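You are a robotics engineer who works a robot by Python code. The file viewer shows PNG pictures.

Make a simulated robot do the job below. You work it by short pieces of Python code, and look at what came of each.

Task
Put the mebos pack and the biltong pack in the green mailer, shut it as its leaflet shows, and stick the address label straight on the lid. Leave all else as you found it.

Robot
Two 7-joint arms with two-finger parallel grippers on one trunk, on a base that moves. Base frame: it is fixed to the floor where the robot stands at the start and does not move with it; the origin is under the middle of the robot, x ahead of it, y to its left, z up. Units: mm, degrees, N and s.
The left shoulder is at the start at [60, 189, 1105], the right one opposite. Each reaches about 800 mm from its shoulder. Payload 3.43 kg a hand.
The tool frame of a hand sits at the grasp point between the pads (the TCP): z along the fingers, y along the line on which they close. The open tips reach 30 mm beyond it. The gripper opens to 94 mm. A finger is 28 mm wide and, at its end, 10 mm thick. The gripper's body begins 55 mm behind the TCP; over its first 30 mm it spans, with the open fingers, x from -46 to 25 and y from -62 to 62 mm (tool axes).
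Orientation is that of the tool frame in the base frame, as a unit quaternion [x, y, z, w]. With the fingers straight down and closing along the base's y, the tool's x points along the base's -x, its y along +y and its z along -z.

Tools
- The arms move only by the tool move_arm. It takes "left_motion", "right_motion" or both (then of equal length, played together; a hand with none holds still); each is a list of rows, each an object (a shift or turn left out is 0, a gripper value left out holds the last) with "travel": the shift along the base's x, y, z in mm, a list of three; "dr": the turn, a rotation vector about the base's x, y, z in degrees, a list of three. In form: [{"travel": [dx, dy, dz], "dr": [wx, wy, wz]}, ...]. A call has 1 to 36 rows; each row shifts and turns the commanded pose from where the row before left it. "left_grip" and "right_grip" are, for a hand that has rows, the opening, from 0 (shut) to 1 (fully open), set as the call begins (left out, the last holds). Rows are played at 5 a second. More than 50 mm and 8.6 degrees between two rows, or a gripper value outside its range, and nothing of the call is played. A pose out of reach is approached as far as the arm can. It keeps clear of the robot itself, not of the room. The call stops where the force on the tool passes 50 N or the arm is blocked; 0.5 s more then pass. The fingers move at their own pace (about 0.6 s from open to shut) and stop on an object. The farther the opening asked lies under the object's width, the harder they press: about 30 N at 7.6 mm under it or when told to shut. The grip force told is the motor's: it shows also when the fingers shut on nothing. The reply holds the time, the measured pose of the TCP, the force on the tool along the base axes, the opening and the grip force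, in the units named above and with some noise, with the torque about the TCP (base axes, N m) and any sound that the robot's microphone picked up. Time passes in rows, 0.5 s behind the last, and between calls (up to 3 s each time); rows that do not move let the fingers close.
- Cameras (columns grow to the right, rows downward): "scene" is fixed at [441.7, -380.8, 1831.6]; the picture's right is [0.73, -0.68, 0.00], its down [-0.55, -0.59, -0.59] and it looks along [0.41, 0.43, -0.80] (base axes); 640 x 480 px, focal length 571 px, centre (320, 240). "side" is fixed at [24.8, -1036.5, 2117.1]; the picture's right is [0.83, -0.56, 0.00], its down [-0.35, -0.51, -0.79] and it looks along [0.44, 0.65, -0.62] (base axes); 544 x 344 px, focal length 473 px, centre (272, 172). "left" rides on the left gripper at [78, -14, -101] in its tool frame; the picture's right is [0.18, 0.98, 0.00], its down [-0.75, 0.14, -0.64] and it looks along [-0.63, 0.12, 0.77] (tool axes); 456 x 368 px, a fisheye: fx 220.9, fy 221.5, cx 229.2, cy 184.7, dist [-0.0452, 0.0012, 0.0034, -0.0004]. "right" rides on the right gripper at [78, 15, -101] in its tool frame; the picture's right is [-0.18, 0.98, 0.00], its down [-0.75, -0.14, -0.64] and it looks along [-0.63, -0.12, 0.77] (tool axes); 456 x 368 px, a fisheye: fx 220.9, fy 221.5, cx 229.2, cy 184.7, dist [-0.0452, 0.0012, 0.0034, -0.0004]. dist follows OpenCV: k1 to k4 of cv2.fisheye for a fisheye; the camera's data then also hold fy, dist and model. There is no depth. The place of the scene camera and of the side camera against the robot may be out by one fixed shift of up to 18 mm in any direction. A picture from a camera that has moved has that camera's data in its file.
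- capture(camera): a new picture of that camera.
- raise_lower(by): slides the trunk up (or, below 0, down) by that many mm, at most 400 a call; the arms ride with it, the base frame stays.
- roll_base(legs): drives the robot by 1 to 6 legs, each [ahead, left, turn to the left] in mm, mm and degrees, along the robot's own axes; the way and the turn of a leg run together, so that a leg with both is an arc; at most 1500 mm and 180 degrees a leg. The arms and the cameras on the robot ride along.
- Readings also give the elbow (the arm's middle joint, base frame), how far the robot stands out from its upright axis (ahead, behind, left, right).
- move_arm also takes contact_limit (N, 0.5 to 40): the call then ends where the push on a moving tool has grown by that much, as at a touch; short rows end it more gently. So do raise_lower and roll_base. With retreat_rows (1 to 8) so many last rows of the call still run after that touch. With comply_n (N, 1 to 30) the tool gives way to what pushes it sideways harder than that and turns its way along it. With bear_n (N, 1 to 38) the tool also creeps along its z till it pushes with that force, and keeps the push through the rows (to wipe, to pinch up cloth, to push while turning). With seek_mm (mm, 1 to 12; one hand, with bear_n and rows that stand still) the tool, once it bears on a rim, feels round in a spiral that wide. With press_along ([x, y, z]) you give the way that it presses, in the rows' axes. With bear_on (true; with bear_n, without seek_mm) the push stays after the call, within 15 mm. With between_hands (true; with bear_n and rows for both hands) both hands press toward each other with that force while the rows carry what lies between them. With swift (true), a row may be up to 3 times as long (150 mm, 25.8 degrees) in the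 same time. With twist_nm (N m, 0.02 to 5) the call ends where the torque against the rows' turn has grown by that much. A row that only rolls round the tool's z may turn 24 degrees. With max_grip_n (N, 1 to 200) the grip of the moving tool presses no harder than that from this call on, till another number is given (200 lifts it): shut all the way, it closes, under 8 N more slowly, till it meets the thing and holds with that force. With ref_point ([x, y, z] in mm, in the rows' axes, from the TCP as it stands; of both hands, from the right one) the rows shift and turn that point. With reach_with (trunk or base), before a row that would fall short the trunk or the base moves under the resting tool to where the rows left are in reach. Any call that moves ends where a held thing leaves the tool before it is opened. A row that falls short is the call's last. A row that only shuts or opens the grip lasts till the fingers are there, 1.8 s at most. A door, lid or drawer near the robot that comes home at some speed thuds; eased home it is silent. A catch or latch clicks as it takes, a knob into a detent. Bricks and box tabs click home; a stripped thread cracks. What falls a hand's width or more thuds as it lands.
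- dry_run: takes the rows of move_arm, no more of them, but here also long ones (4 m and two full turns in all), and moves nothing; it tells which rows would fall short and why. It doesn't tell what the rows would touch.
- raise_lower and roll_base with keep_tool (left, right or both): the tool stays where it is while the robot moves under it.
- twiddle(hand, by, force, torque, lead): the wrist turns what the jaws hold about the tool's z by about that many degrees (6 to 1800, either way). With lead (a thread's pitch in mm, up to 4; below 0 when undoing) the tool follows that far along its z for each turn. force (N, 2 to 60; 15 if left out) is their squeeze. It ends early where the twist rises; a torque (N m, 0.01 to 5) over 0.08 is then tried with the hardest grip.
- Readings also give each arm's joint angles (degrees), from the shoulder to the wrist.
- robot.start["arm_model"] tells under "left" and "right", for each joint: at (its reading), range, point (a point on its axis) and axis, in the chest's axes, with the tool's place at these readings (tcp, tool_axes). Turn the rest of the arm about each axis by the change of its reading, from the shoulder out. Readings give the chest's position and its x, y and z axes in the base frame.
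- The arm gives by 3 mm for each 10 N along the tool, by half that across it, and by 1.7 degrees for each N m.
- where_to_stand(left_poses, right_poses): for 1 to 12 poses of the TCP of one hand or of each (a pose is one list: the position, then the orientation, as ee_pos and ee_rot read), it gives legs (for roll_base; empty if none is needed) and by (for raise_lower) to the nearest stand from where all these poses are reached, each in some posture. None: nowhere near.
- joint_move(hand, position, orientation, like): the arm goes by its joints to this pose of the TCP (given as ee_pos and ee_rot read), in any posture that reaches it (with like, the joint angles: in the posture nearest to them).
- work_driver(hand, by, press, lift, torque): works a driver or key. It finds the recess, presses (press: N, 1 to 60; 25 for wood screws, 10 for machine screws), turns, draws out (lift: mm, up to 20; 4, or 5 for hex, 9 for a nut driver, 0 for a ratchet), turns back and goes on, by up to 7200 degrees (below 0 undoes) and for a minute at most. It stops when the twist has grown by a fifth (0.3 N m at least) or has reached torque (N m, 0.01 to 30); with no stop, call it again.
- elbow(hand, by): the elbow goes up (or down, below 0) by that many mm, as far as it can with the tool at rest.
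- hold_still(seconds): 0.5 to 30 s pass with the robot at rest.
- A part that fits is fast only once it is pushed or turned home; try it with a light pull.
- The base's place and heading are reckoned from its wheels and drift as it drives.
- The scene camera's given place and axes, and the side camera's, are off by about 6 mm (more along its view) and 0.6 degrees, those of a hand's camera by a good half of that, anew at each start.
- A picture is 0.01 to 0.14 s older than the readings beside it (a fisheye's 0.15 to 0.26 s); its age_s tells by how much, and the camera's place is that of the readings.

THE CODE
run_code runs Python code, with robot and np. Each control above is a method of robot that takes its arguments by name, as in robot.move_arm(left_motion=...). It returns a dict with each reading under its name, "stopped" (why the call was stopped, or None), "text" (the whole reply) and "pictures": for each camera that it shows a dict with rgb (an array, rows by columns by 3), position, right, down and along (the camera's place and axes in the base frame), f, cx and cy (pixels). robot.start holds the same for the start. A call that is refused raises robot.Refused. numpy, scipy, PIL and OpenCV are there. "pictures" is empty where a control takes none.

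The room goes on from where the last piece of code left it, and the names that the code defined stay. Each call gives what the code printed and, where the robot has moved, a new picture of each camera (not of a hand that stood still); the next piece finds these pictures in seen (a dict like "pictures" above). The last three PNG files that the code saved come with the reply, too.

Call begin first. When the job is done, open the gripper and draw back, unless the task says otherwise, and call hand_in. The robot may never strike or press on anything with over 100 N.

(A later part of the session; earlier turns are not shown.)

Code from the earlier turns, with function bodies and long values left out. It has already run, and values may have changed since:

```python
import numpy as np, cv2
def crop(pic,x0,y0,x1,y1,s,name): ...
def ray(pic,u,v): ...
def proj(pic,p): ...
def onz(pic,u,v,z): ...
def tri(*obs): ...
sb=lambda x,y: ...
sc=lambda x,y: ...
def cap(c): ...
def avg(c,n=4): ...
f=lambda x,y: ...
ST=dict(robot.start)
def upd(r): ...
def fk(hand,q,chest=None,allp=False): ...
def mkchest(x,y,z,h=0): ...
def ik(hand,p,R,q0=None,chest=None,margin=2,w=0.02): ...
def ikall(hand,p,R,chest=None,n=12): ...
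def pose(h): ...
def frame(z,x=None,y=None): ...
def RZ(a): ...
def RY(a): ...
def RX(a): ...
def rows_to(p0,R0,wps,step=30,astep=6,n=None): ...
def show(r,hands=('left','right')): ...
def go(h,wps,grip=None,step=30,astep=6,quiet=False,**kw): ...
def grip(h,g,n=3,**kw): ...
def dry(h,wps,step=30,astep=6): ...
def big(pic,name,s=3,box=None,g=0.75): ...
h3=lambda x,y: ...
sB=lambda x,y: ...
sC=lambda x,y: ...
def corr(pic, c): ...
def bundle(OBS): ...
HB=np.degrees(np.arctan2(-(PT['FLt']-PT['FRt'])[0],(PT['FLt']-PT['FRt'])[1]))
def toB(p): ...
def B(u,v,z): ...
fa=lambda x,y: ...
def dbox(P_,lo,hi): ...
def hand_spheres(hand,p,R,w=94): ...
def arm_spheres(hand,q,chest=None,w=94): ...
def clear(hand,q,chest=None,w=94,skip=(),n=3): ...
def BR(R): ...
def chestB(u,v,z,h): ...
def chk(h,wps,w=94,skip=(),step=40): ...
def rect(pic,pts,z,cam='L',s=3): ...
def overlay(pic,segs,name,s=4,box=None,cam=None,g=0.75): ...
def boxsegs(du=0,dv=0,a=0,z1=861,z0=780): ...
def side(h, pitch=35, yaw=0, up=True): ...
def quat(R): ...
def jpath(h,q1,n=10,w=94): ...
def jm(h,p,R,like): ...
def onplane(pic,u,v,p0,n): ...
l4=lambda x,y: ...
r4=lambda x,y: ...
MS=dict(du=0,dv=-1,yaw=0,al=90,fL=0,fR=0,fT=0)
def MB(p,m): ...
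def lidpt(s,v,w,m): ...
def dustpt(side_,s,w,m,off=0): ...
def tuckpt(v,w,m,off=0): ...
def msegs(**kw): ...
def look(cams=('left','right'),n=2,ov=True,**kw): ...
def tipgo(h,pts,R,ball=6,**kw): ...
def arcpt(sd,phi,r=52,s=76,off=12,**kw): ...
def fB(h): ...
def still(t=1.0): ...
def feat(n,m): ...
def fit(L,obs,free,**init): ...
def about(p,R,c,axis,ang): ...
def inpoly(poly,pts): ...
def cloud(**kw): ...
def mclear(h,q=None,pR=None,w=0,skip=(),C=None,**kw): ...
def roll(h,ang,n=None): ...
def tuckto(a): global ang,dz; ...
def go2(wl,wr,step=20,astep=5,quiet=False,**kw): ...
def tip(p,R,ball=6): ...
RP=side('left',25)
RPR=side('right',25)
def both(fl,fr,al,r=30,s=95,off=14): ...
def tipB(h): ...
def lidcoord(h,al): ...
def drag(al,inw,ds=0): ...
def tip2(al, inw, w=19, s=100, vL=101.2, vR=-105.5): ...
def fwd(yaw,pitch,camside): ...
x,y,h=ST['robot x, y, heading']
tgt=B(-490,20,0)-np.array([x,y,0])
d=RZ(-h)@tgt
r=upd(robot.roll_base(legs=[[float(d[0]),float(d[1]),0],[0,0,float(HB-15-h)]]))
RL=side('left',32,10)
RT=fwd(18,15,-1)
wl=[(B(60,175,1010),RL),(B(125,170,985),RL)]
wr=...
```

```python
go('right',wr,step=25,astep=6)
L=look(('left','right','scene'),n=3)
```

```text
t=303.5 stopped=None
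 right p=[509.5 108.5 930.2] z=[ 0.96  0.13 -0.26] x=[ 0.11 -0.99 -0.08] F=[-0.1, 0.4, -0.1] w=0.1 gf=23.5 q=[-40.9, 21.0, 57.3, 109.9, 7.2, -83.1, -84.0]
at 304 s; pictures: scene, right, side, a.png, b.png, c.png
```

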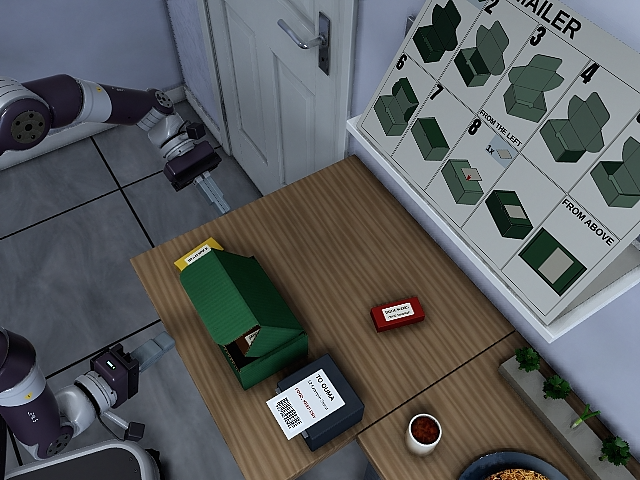

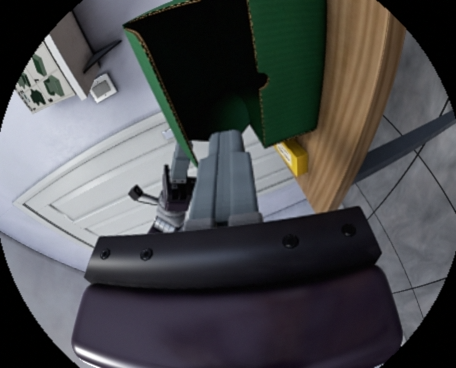

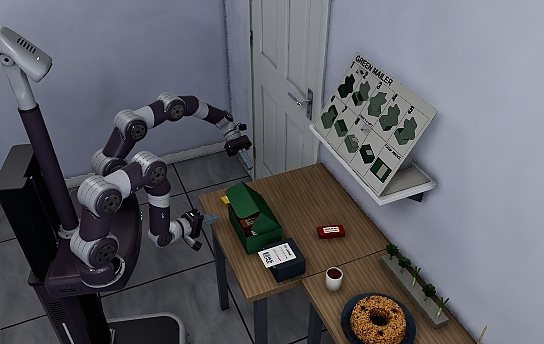

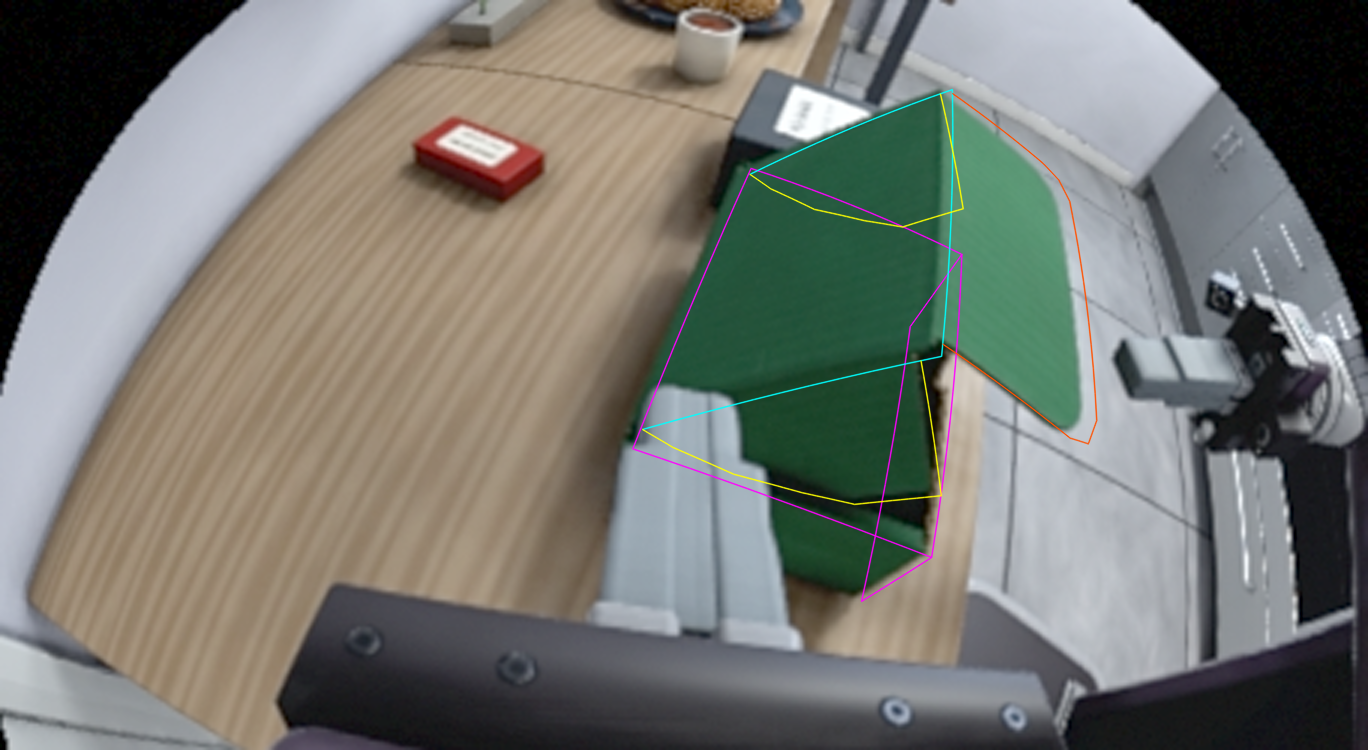

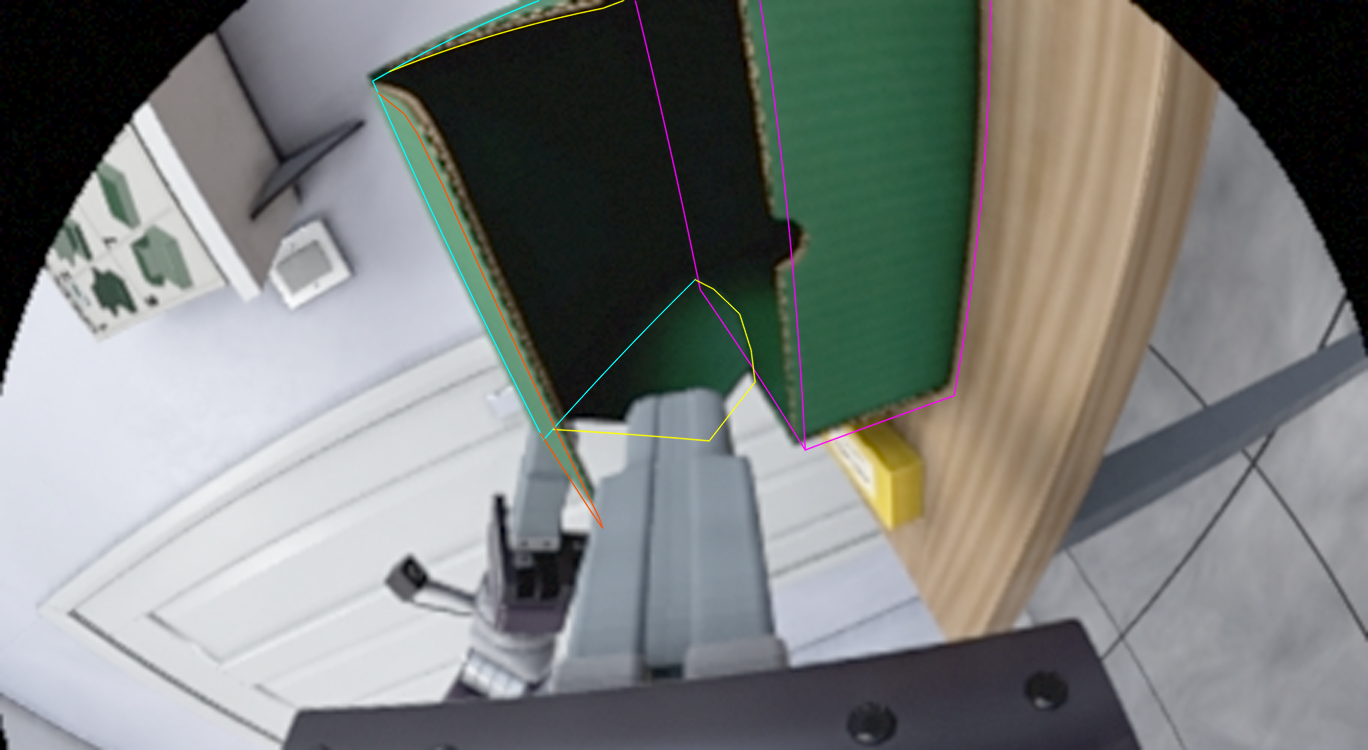

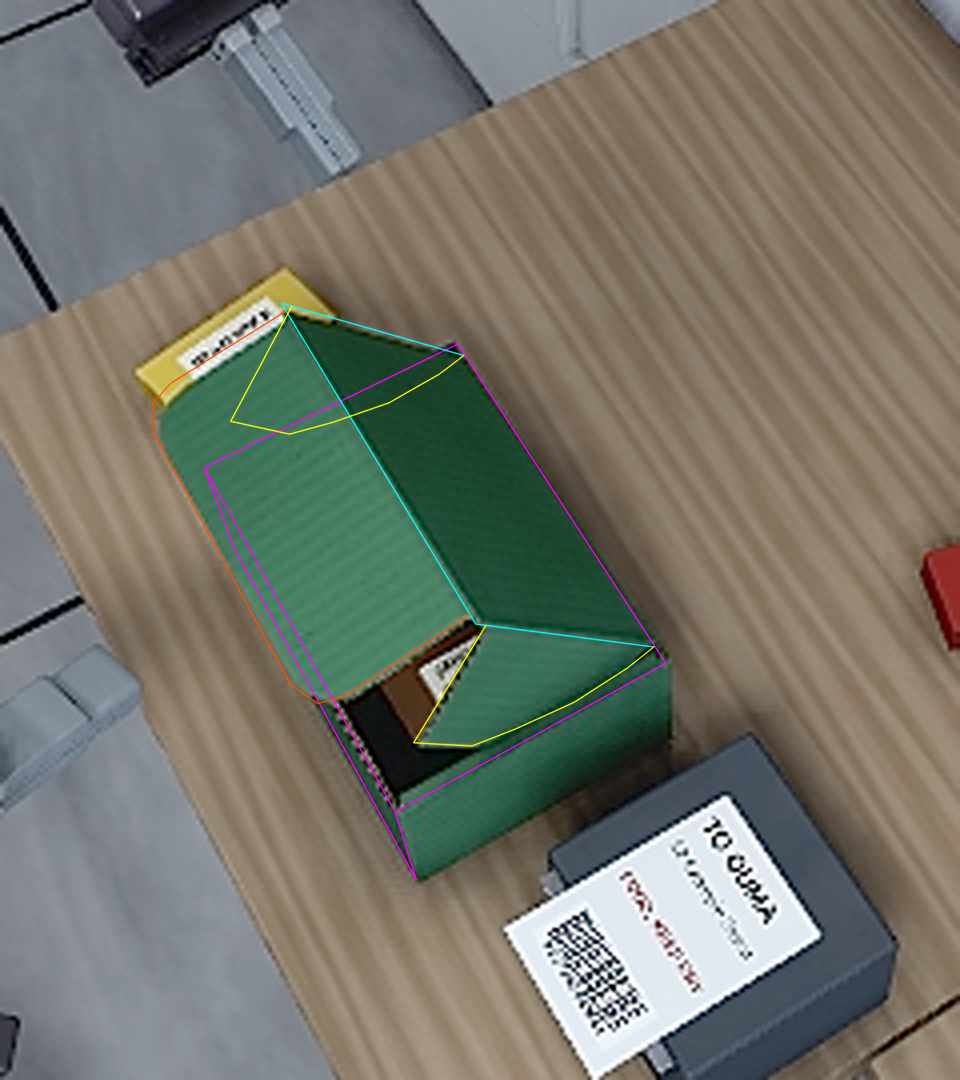

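```python
MS.update(du=12.5,dv=-4,yaw=-1.2,al=52.5,fT=66)
def place(R,Pc,n,gap=0,hx=10.5,hy=10,rr=3):
    # TCP such that the shut tip's nearest corner lies gap off the plane (Pc, outward normal n), about at Pc
    d=R.T@(-n); sup=np.array([(hx-rr)*np.tanh(d[0]*6),(hy-rr)*np.tanh(d[1]*6),30-rr])+rr*d
    return (Pc+n*gap-R@sup,R)
def on_lid(al,s=52,v=52,gap=0,R=None):
    m=dict(MS); m['al']=al; a=MB(lidpt(s,v,-2,m),m); n=MB(lidpt(s,v,-3,m),m)-a; return place(RL if R is None else R,a,n,gap)
def on_tuck(al,fT,w=48,v=22,gap=0):
    m=dict(MS); m['al']=al; m['fT']=fT; a=MB(tuckpt(v,w,m,2),m); n=MB(tuckpt(v,w,m,3),m)-a; return place(RT,a,n,gap)
for al in (52,40,28): print(al,toB(on_lid(al)[0]),mclear('left',pR=on_lid(al),al=al))
for al,f in ((40,66),(40,90),(38,110),(28,109)): print(al,f,toB(on_tuck(al,f)[0]),mclear('right',pR=on_tuck(al,f),al=al,fT=f))
dry('left',[on_lid(52,gap=25),on_lid(28)]); dry('right',[on_tuck(40,66,gap=25),on_tuck(38,110),on_tuck(28,109)])
```

```text
52 [126.11  66.99 927.71] {'dL': 5, 'dR': 135, 'tuck': 10, 'lidp': 1, 'rim': 44}
40 [117.56  67.16 920.92] {'dL': 9, 'dR': 135, 'tuck': 18, 'lidp': 1, 'rim': 42}
28 [110.57  67.3  912.49] {'dL': 12, 'dR': 135, 'tuck': 27, 'lidp': 1, 'rim': 40}
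40 66 [-22.74  17.65 946.82] {'dL': 72, 'dR': 116, 'tuck': 2, 'lidp': 38, 'rim': 69}
40 90 [-12.31  18.08 929.78] {'dL': 62, 'dR': 109, 'tuck': 2, 'lidp': 34, 'rim': 51}
38 110 [ -1.63  17.96 910.53] {'dL': 55, 'dR': 93, 'tuck': 1, 'lidp': 36, 'rim': 33}
28 109 [ -8.8   18.07 882.76] {'dL': 56, 'dR': 96, 'tuck': 1, 'lidp': 41, 'rim': 5}
every row is in reach
every row is in reach
at 304 s; pictures: scene, side
```

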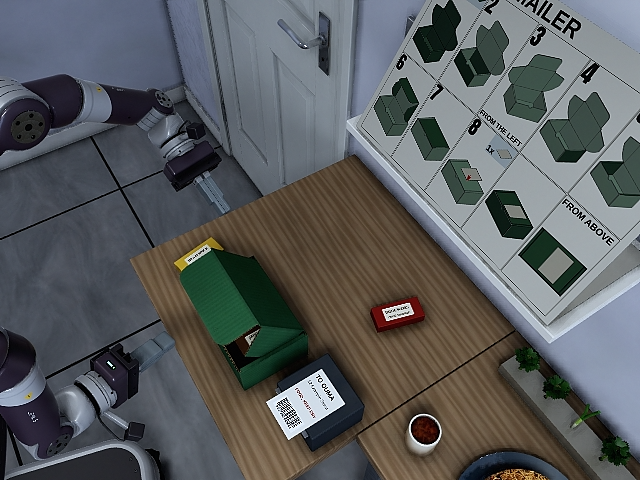

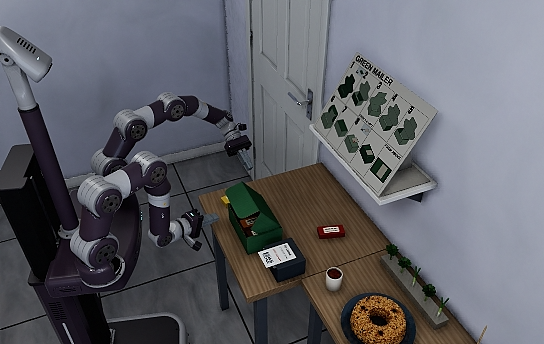

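```python
VL=60
go('left',[(B(150,120,960),RL),on_lid(52.5,v=VL,gap=14)],step=15,quiet=True)
r=go('left',[on_lid(a,v=VL) for a in (52,48,44,41)],step=2,contact_limit=8); still(1)
go('right',[(B(-80,15,975),RT),on_tuck(41,66,gap=16)],step=15)
L=look(('left','right','scene'),al=41)
```

```text
t=309.8 stopped=None
 left p=[737.5 162.9 921.9] z=[-0.   -0.85 -0.53] x=[-0.   -0.53  0.85] F=[1.2, -0.9, 3.0] w=0.0 gf=20.6 q=[22.3, 42.1, 39.0, 59.3, -109.5, -63.9, -135.1]
   F(u,v,z) L [ 1.03 -0.63  3.1 ] R [-0.2  -0.04  0.3 ] []
t=313.0 stopped=None
 right p=[582.1 134.5 966.2] z=[ 0.96  0.13 -0.26] x=[ 0.11 -0.99 -0.08] F=[0.2, -0.3, -0.5] w=0.1 gf=23.9 q=[-42.4, 21.9, 47.2, 103.1, 9.4, -67.5, -86.8]
at 313 s; pictures: scene, right, left, side, a.png, b.png, c.png
```

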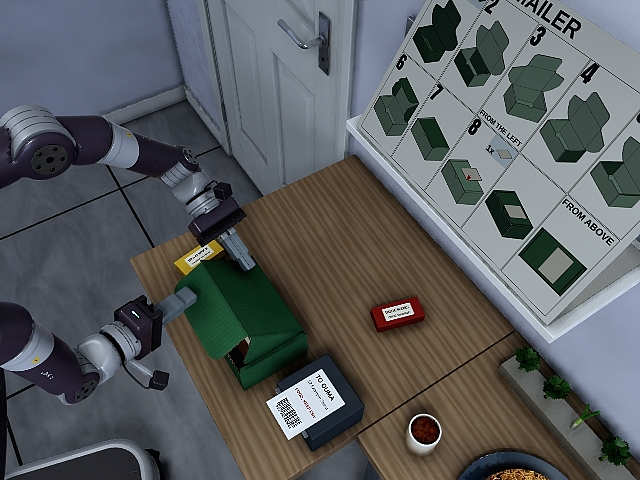

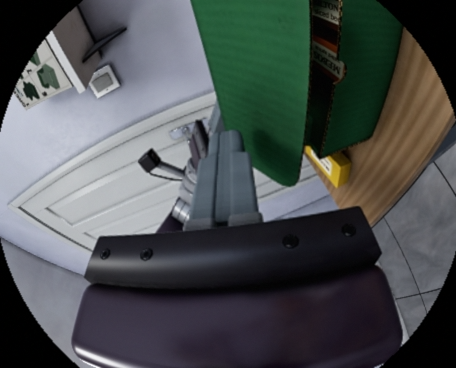

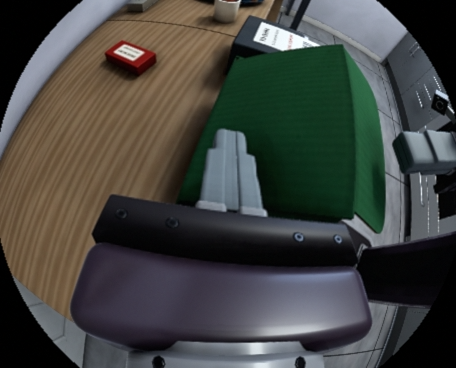

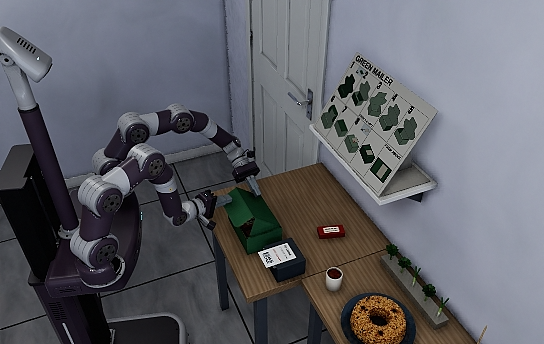

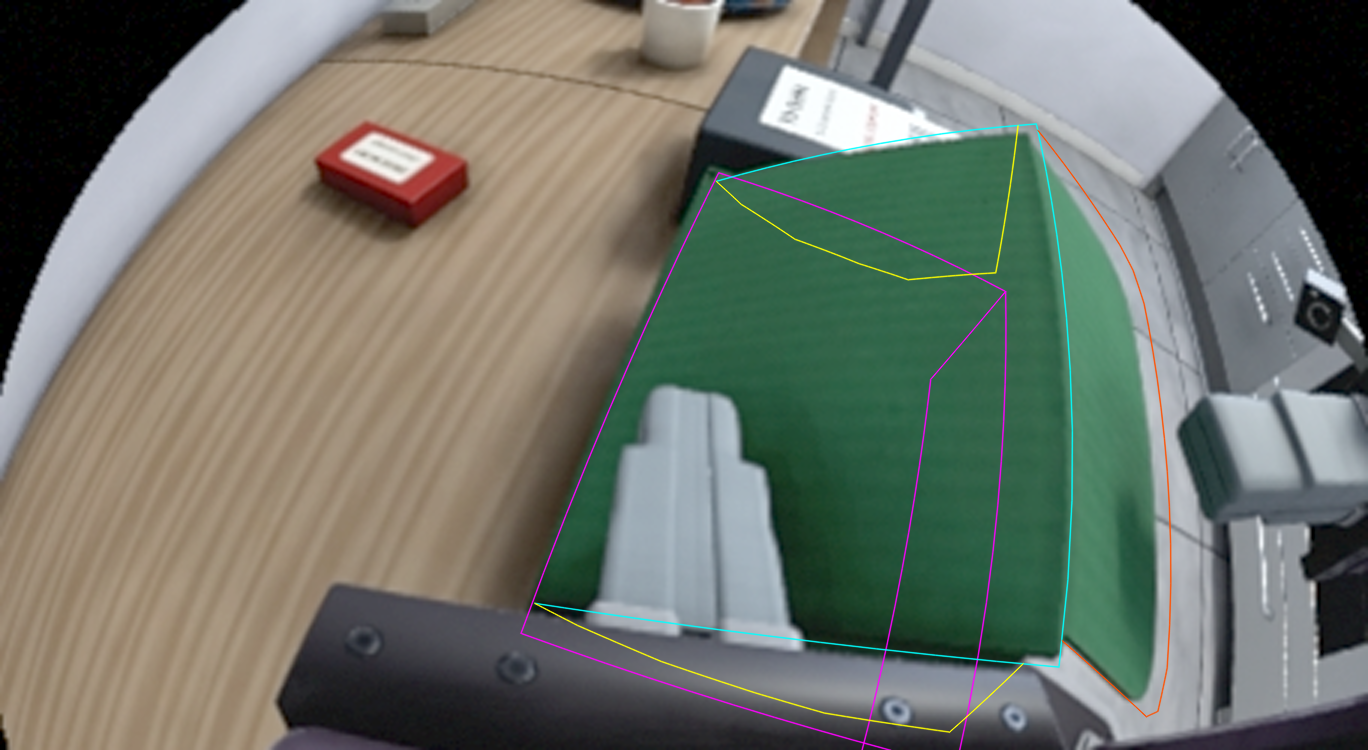

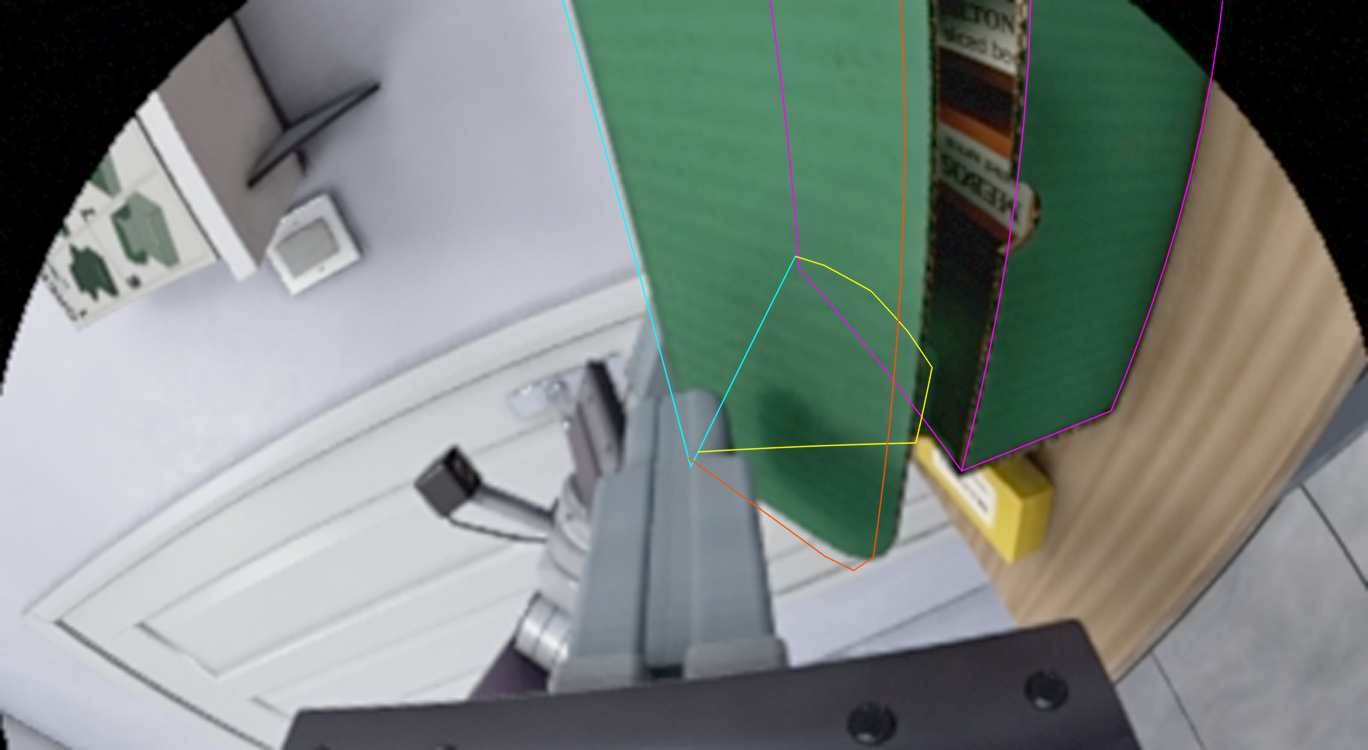

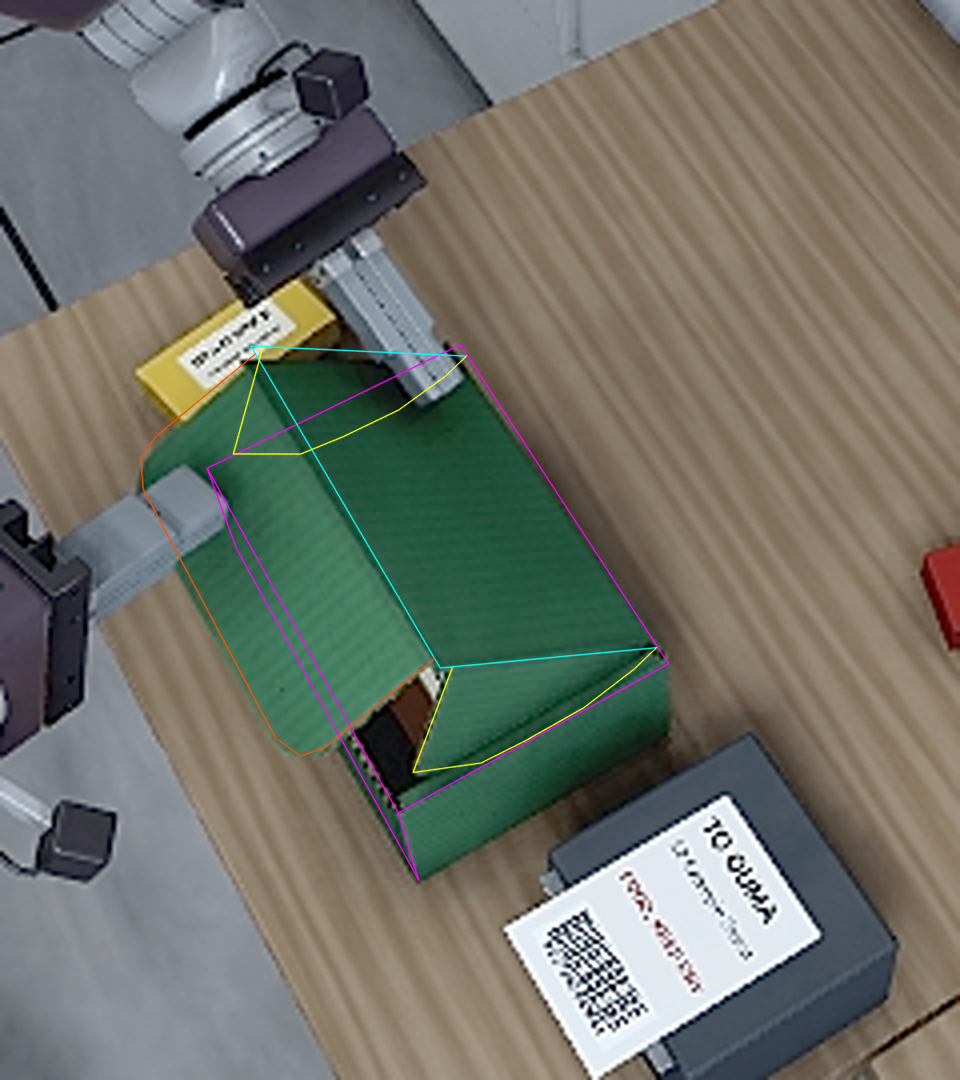

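```python
r=go('right',[on_tuck(39.5,f) for f in (66,72,78,84,90)],step=3,contact_limit=8); still(1)
r=go('right',[on_tuck(39.5,f) for f in (95,100,104)],step=3,contact_limit=8); still(1.5)
L=look(('left','right','scene'),al=39.5,fT=104)
```

```text
t=316.5 stopped=None
 right p=[594.6 130.9 927.9] z=[ 0.96  0.13 -0.26] x=[ 0.11 -0.99 -0.08] F=[-1.7, -0.7, 0.1] w=0.1 gf=23.7 q=[-41.0, 29.8, 48.0, 96.2, 7.9, -69.1, -86.1]
   F(u,v,z) L [ 1.15 -0.2   0.6 ] R [-1.23 -0.53  1.1 ] []
t=319.2 stopped=None
 right p=[606.7 129.3 919.1] z=[ 0.96  0.13 -0.26] x=[ 0.11 -0.99 -0.08] F=[-3.2, 0.0, 0.9] w=0.1 gf=23.2 q=[-40.1, 32.5, 47.3, 93.4, 6.9, -68.0, -86.1]
   F(u,v,z) L [ 0.79 -0.97  2.3 ] R [-2.31 -1.84  0.7 ] []
at 321 s; pictures: scene, right, side, a.png, b.png, c.png
```

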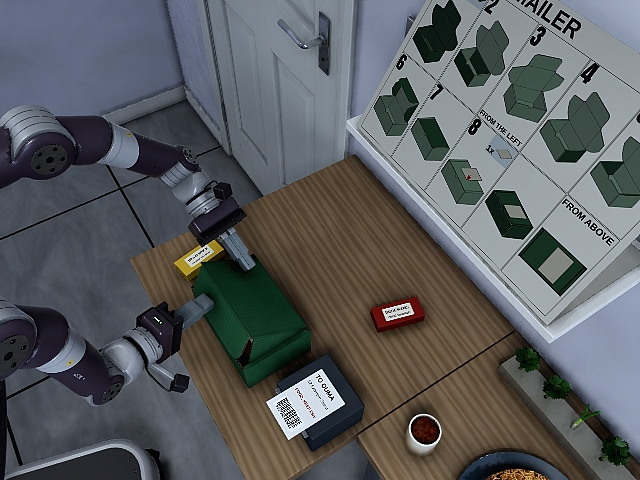

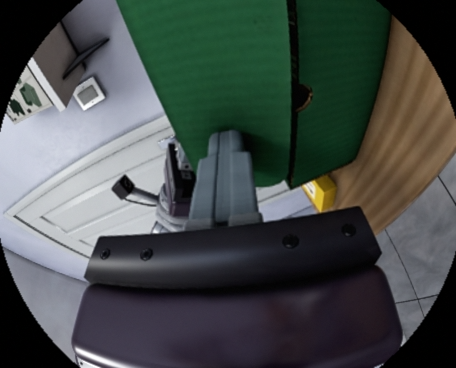

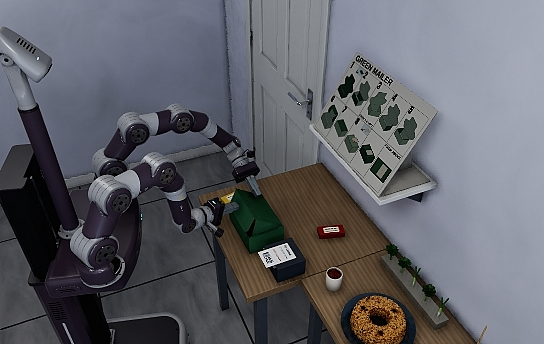

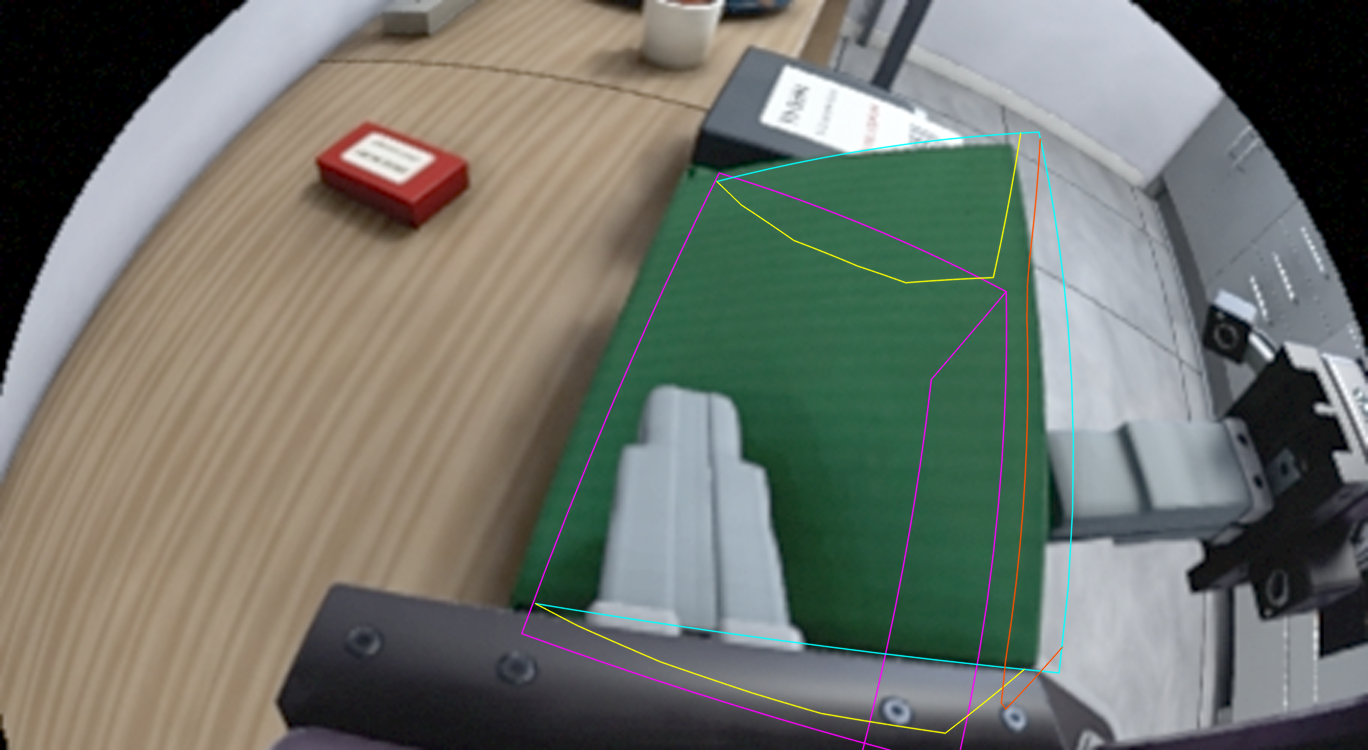

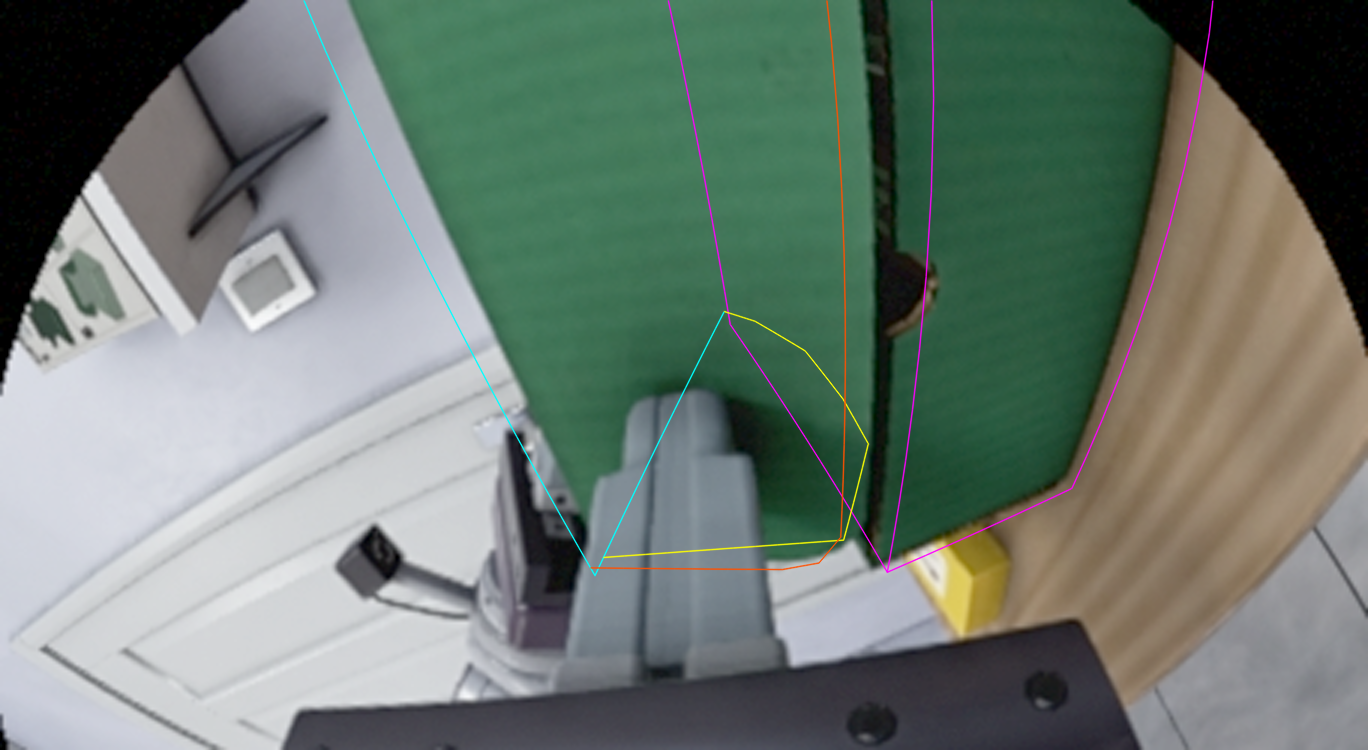

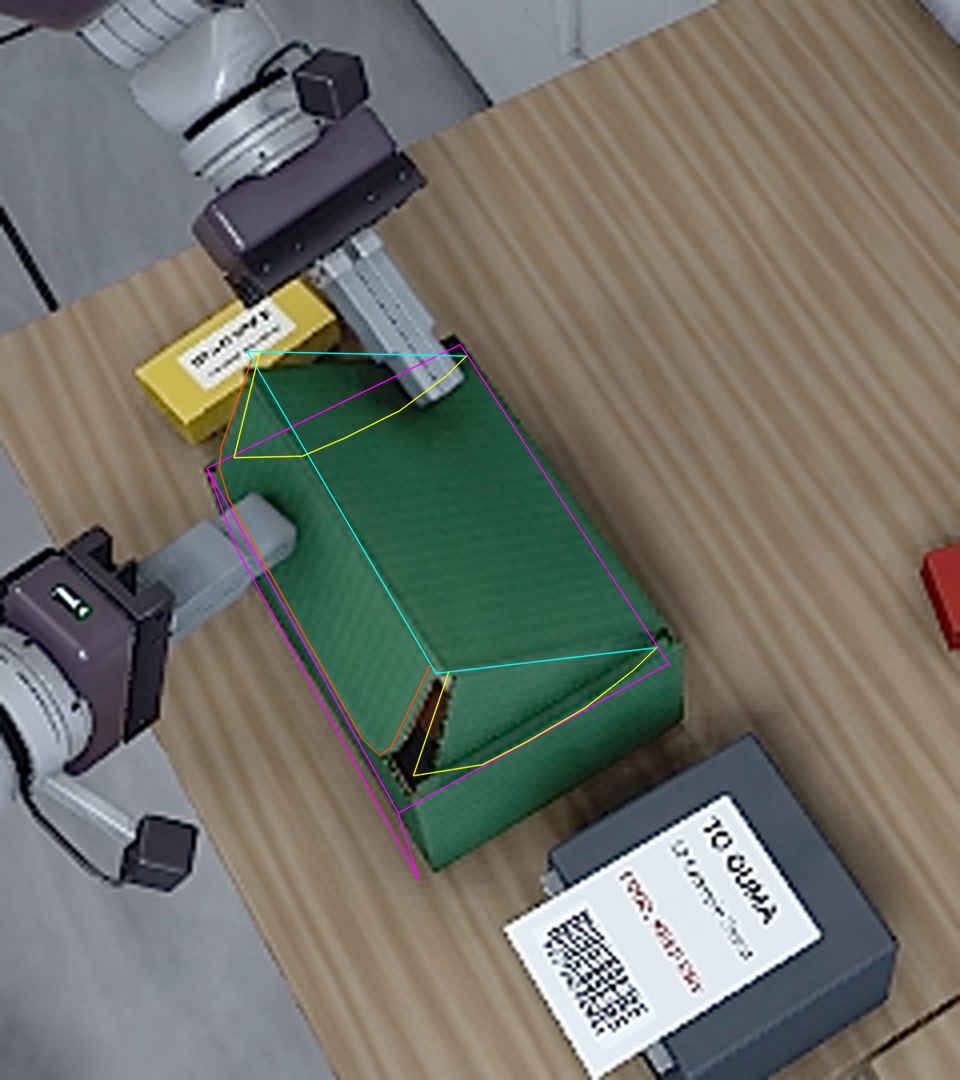

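```python
S=avg('scene',5); big(S,'a.png',12,(215,330,275,395),0.55)
D=avg('side',5); big(D,'b.png',12,(220,185,290,260),0.55)
Rr=avg('right',4); big(Rr,'c.png',6,(230,0,380,210),0.5)
o=fit(L,[('scene','FLt',(206,470)),('scene','FRt',(414,797)),('scene','FRb',(436,872)),('scene','BRt',(683,645)),('scene','BLt',(455,336)),('scene','cR',(443,676)),('scene','cL',(257,367)),('scene','tR',(385,757)),('right','FLt',(872,567)),('right','FLb',(1070,482)),('left','BRt',(692,165)),('left','cR',(1013,146)),('left','cL',(1034,668))],['du','dv','yaw','al','fT'],al=36,fT=100)
```

```text
{'du': 20.0, 'dv': -1.2, 'yaw': 0.8, 'al': 35.1, 'fT': 98.7} [2.6 1.4 1.4 0.5 1.8 3.1 1.9 0.5 3.3 1.7 2.3 2.5 3. ]
at 321 s; pictures: a.png, b.png, c.png
```

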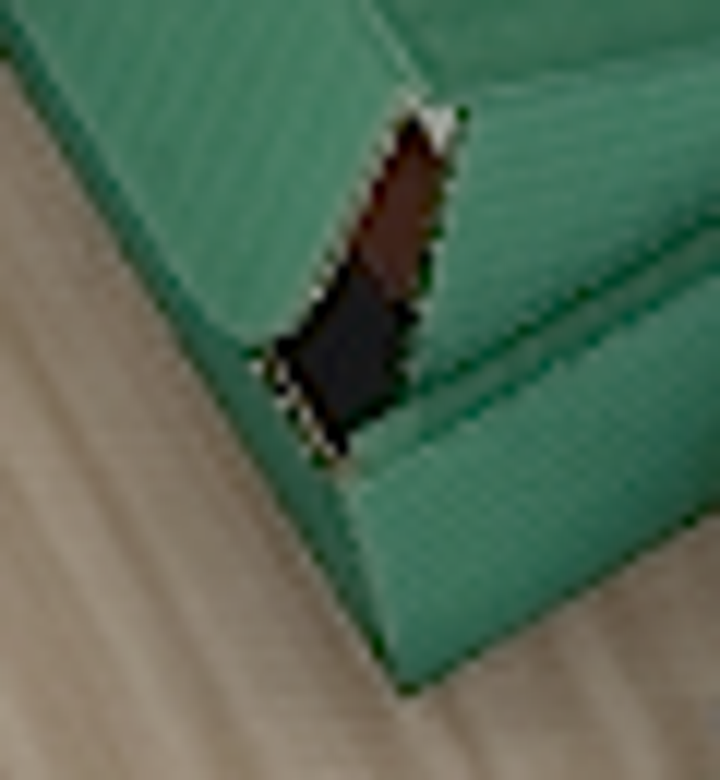

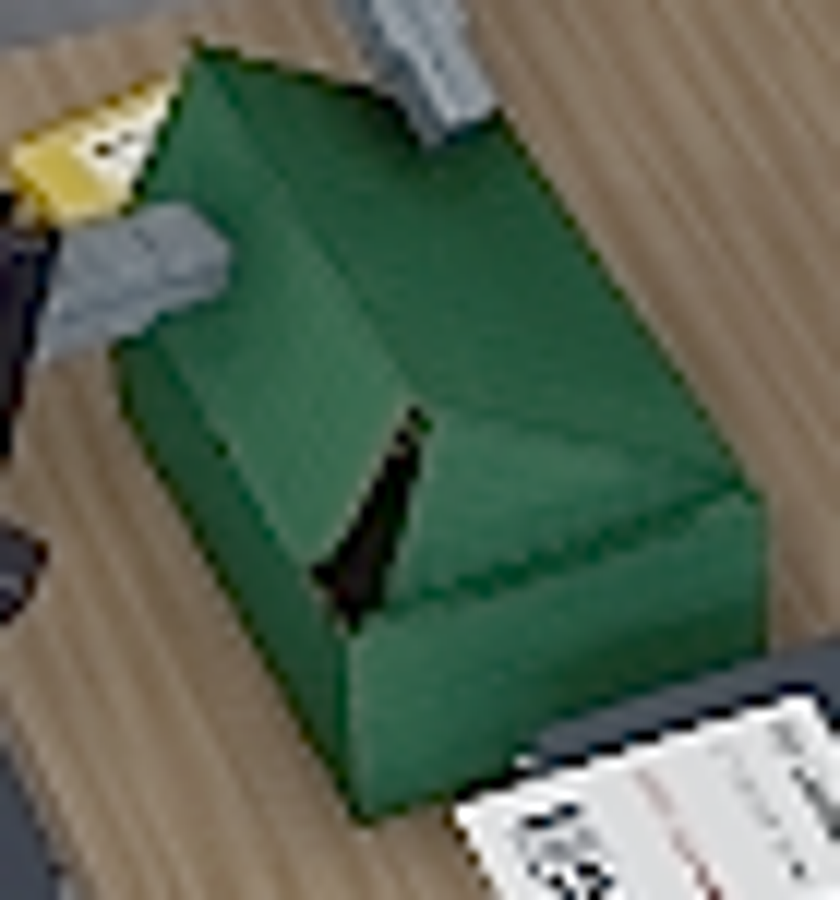

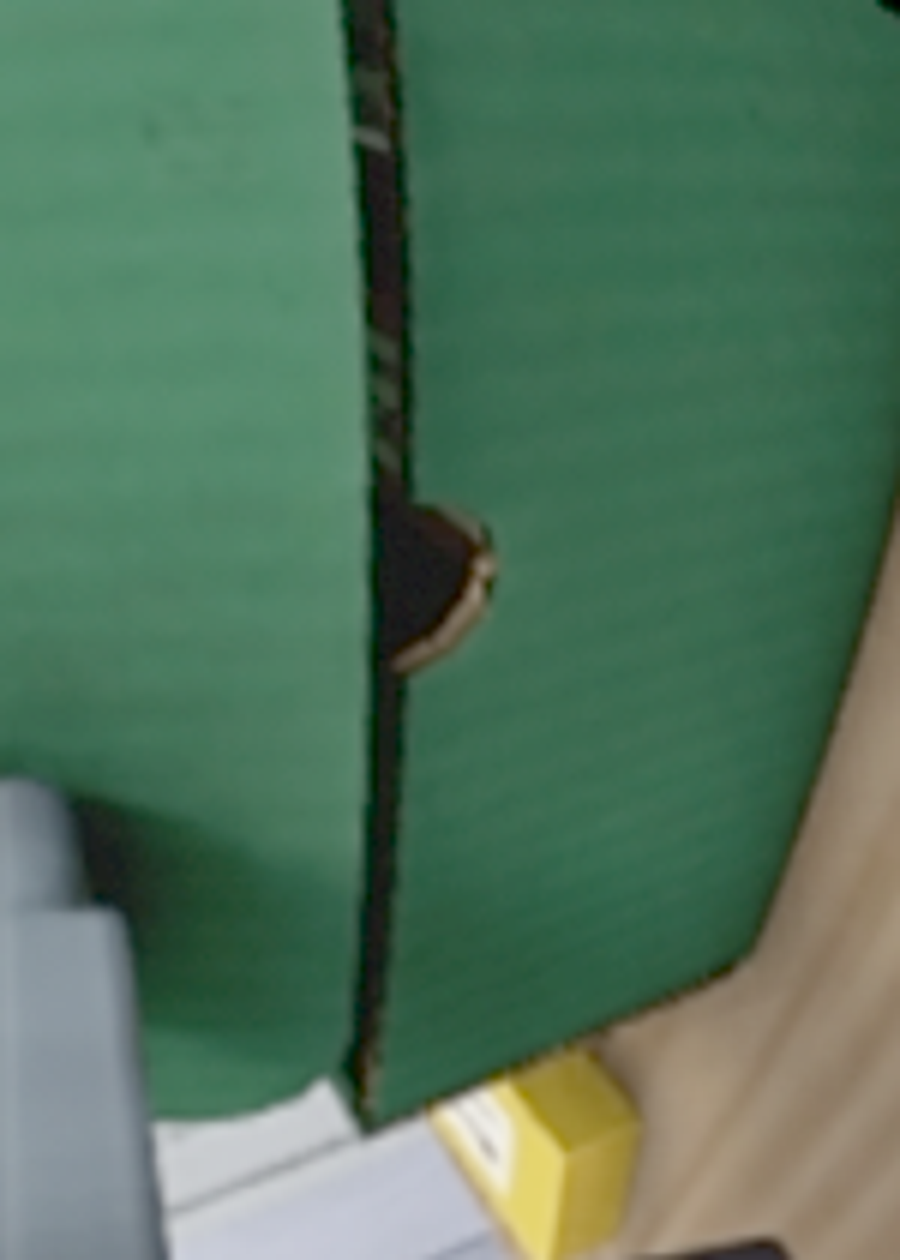

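```python
MS.update(o)
def rel(h,d,**kw):
    p,R=pose(h); return go(h,(p+RZ(HB)@np.array(d,float),R),**kw)
def rel2(dl,dr,n=4,**kw):
    f=lambda d:[{'travel':(RZ(HB)@np.array(d,float)/n).tolist()}]*n
    r=upd(robot.move_arm(left_motion=f(dl),right_motion=f(dr),**kw)); print(r['stopped'],tipB('left'),tipB('right')); return r
d=toB(on_tuck(37,109.5)[0])-toB(on_tuck(35.1,98.7)[0]); print(d)
rel2([0.8,0,1.3],[d[0],0,d[2]+1.5],n=6,contact_limit=8); still(1.5)
def corner():
    global L
    L={}
    L['scene']=S=avg('scene',4); big(S,'a.png',12,(215,330,275,395),0.55)
    L['right']=Rr=avg('right',3); big(Rr,'c.png',4,(120,0,400,210),0.5)
    big(S,'b.png',4,(140,170,380,440),0.6)
corner()
```

```text
[ 8.05  0.15 -4.1 ]
None [124.42  54.84 911.85] [ 25.46  26.36 910.27]
   F(u,v,z) L [1.17 0.82 2.4 ] R [-3.26  0.02  0.8 ] []
at 324 s; pictures: scene, right, side, a.png, c.png, b.png
```

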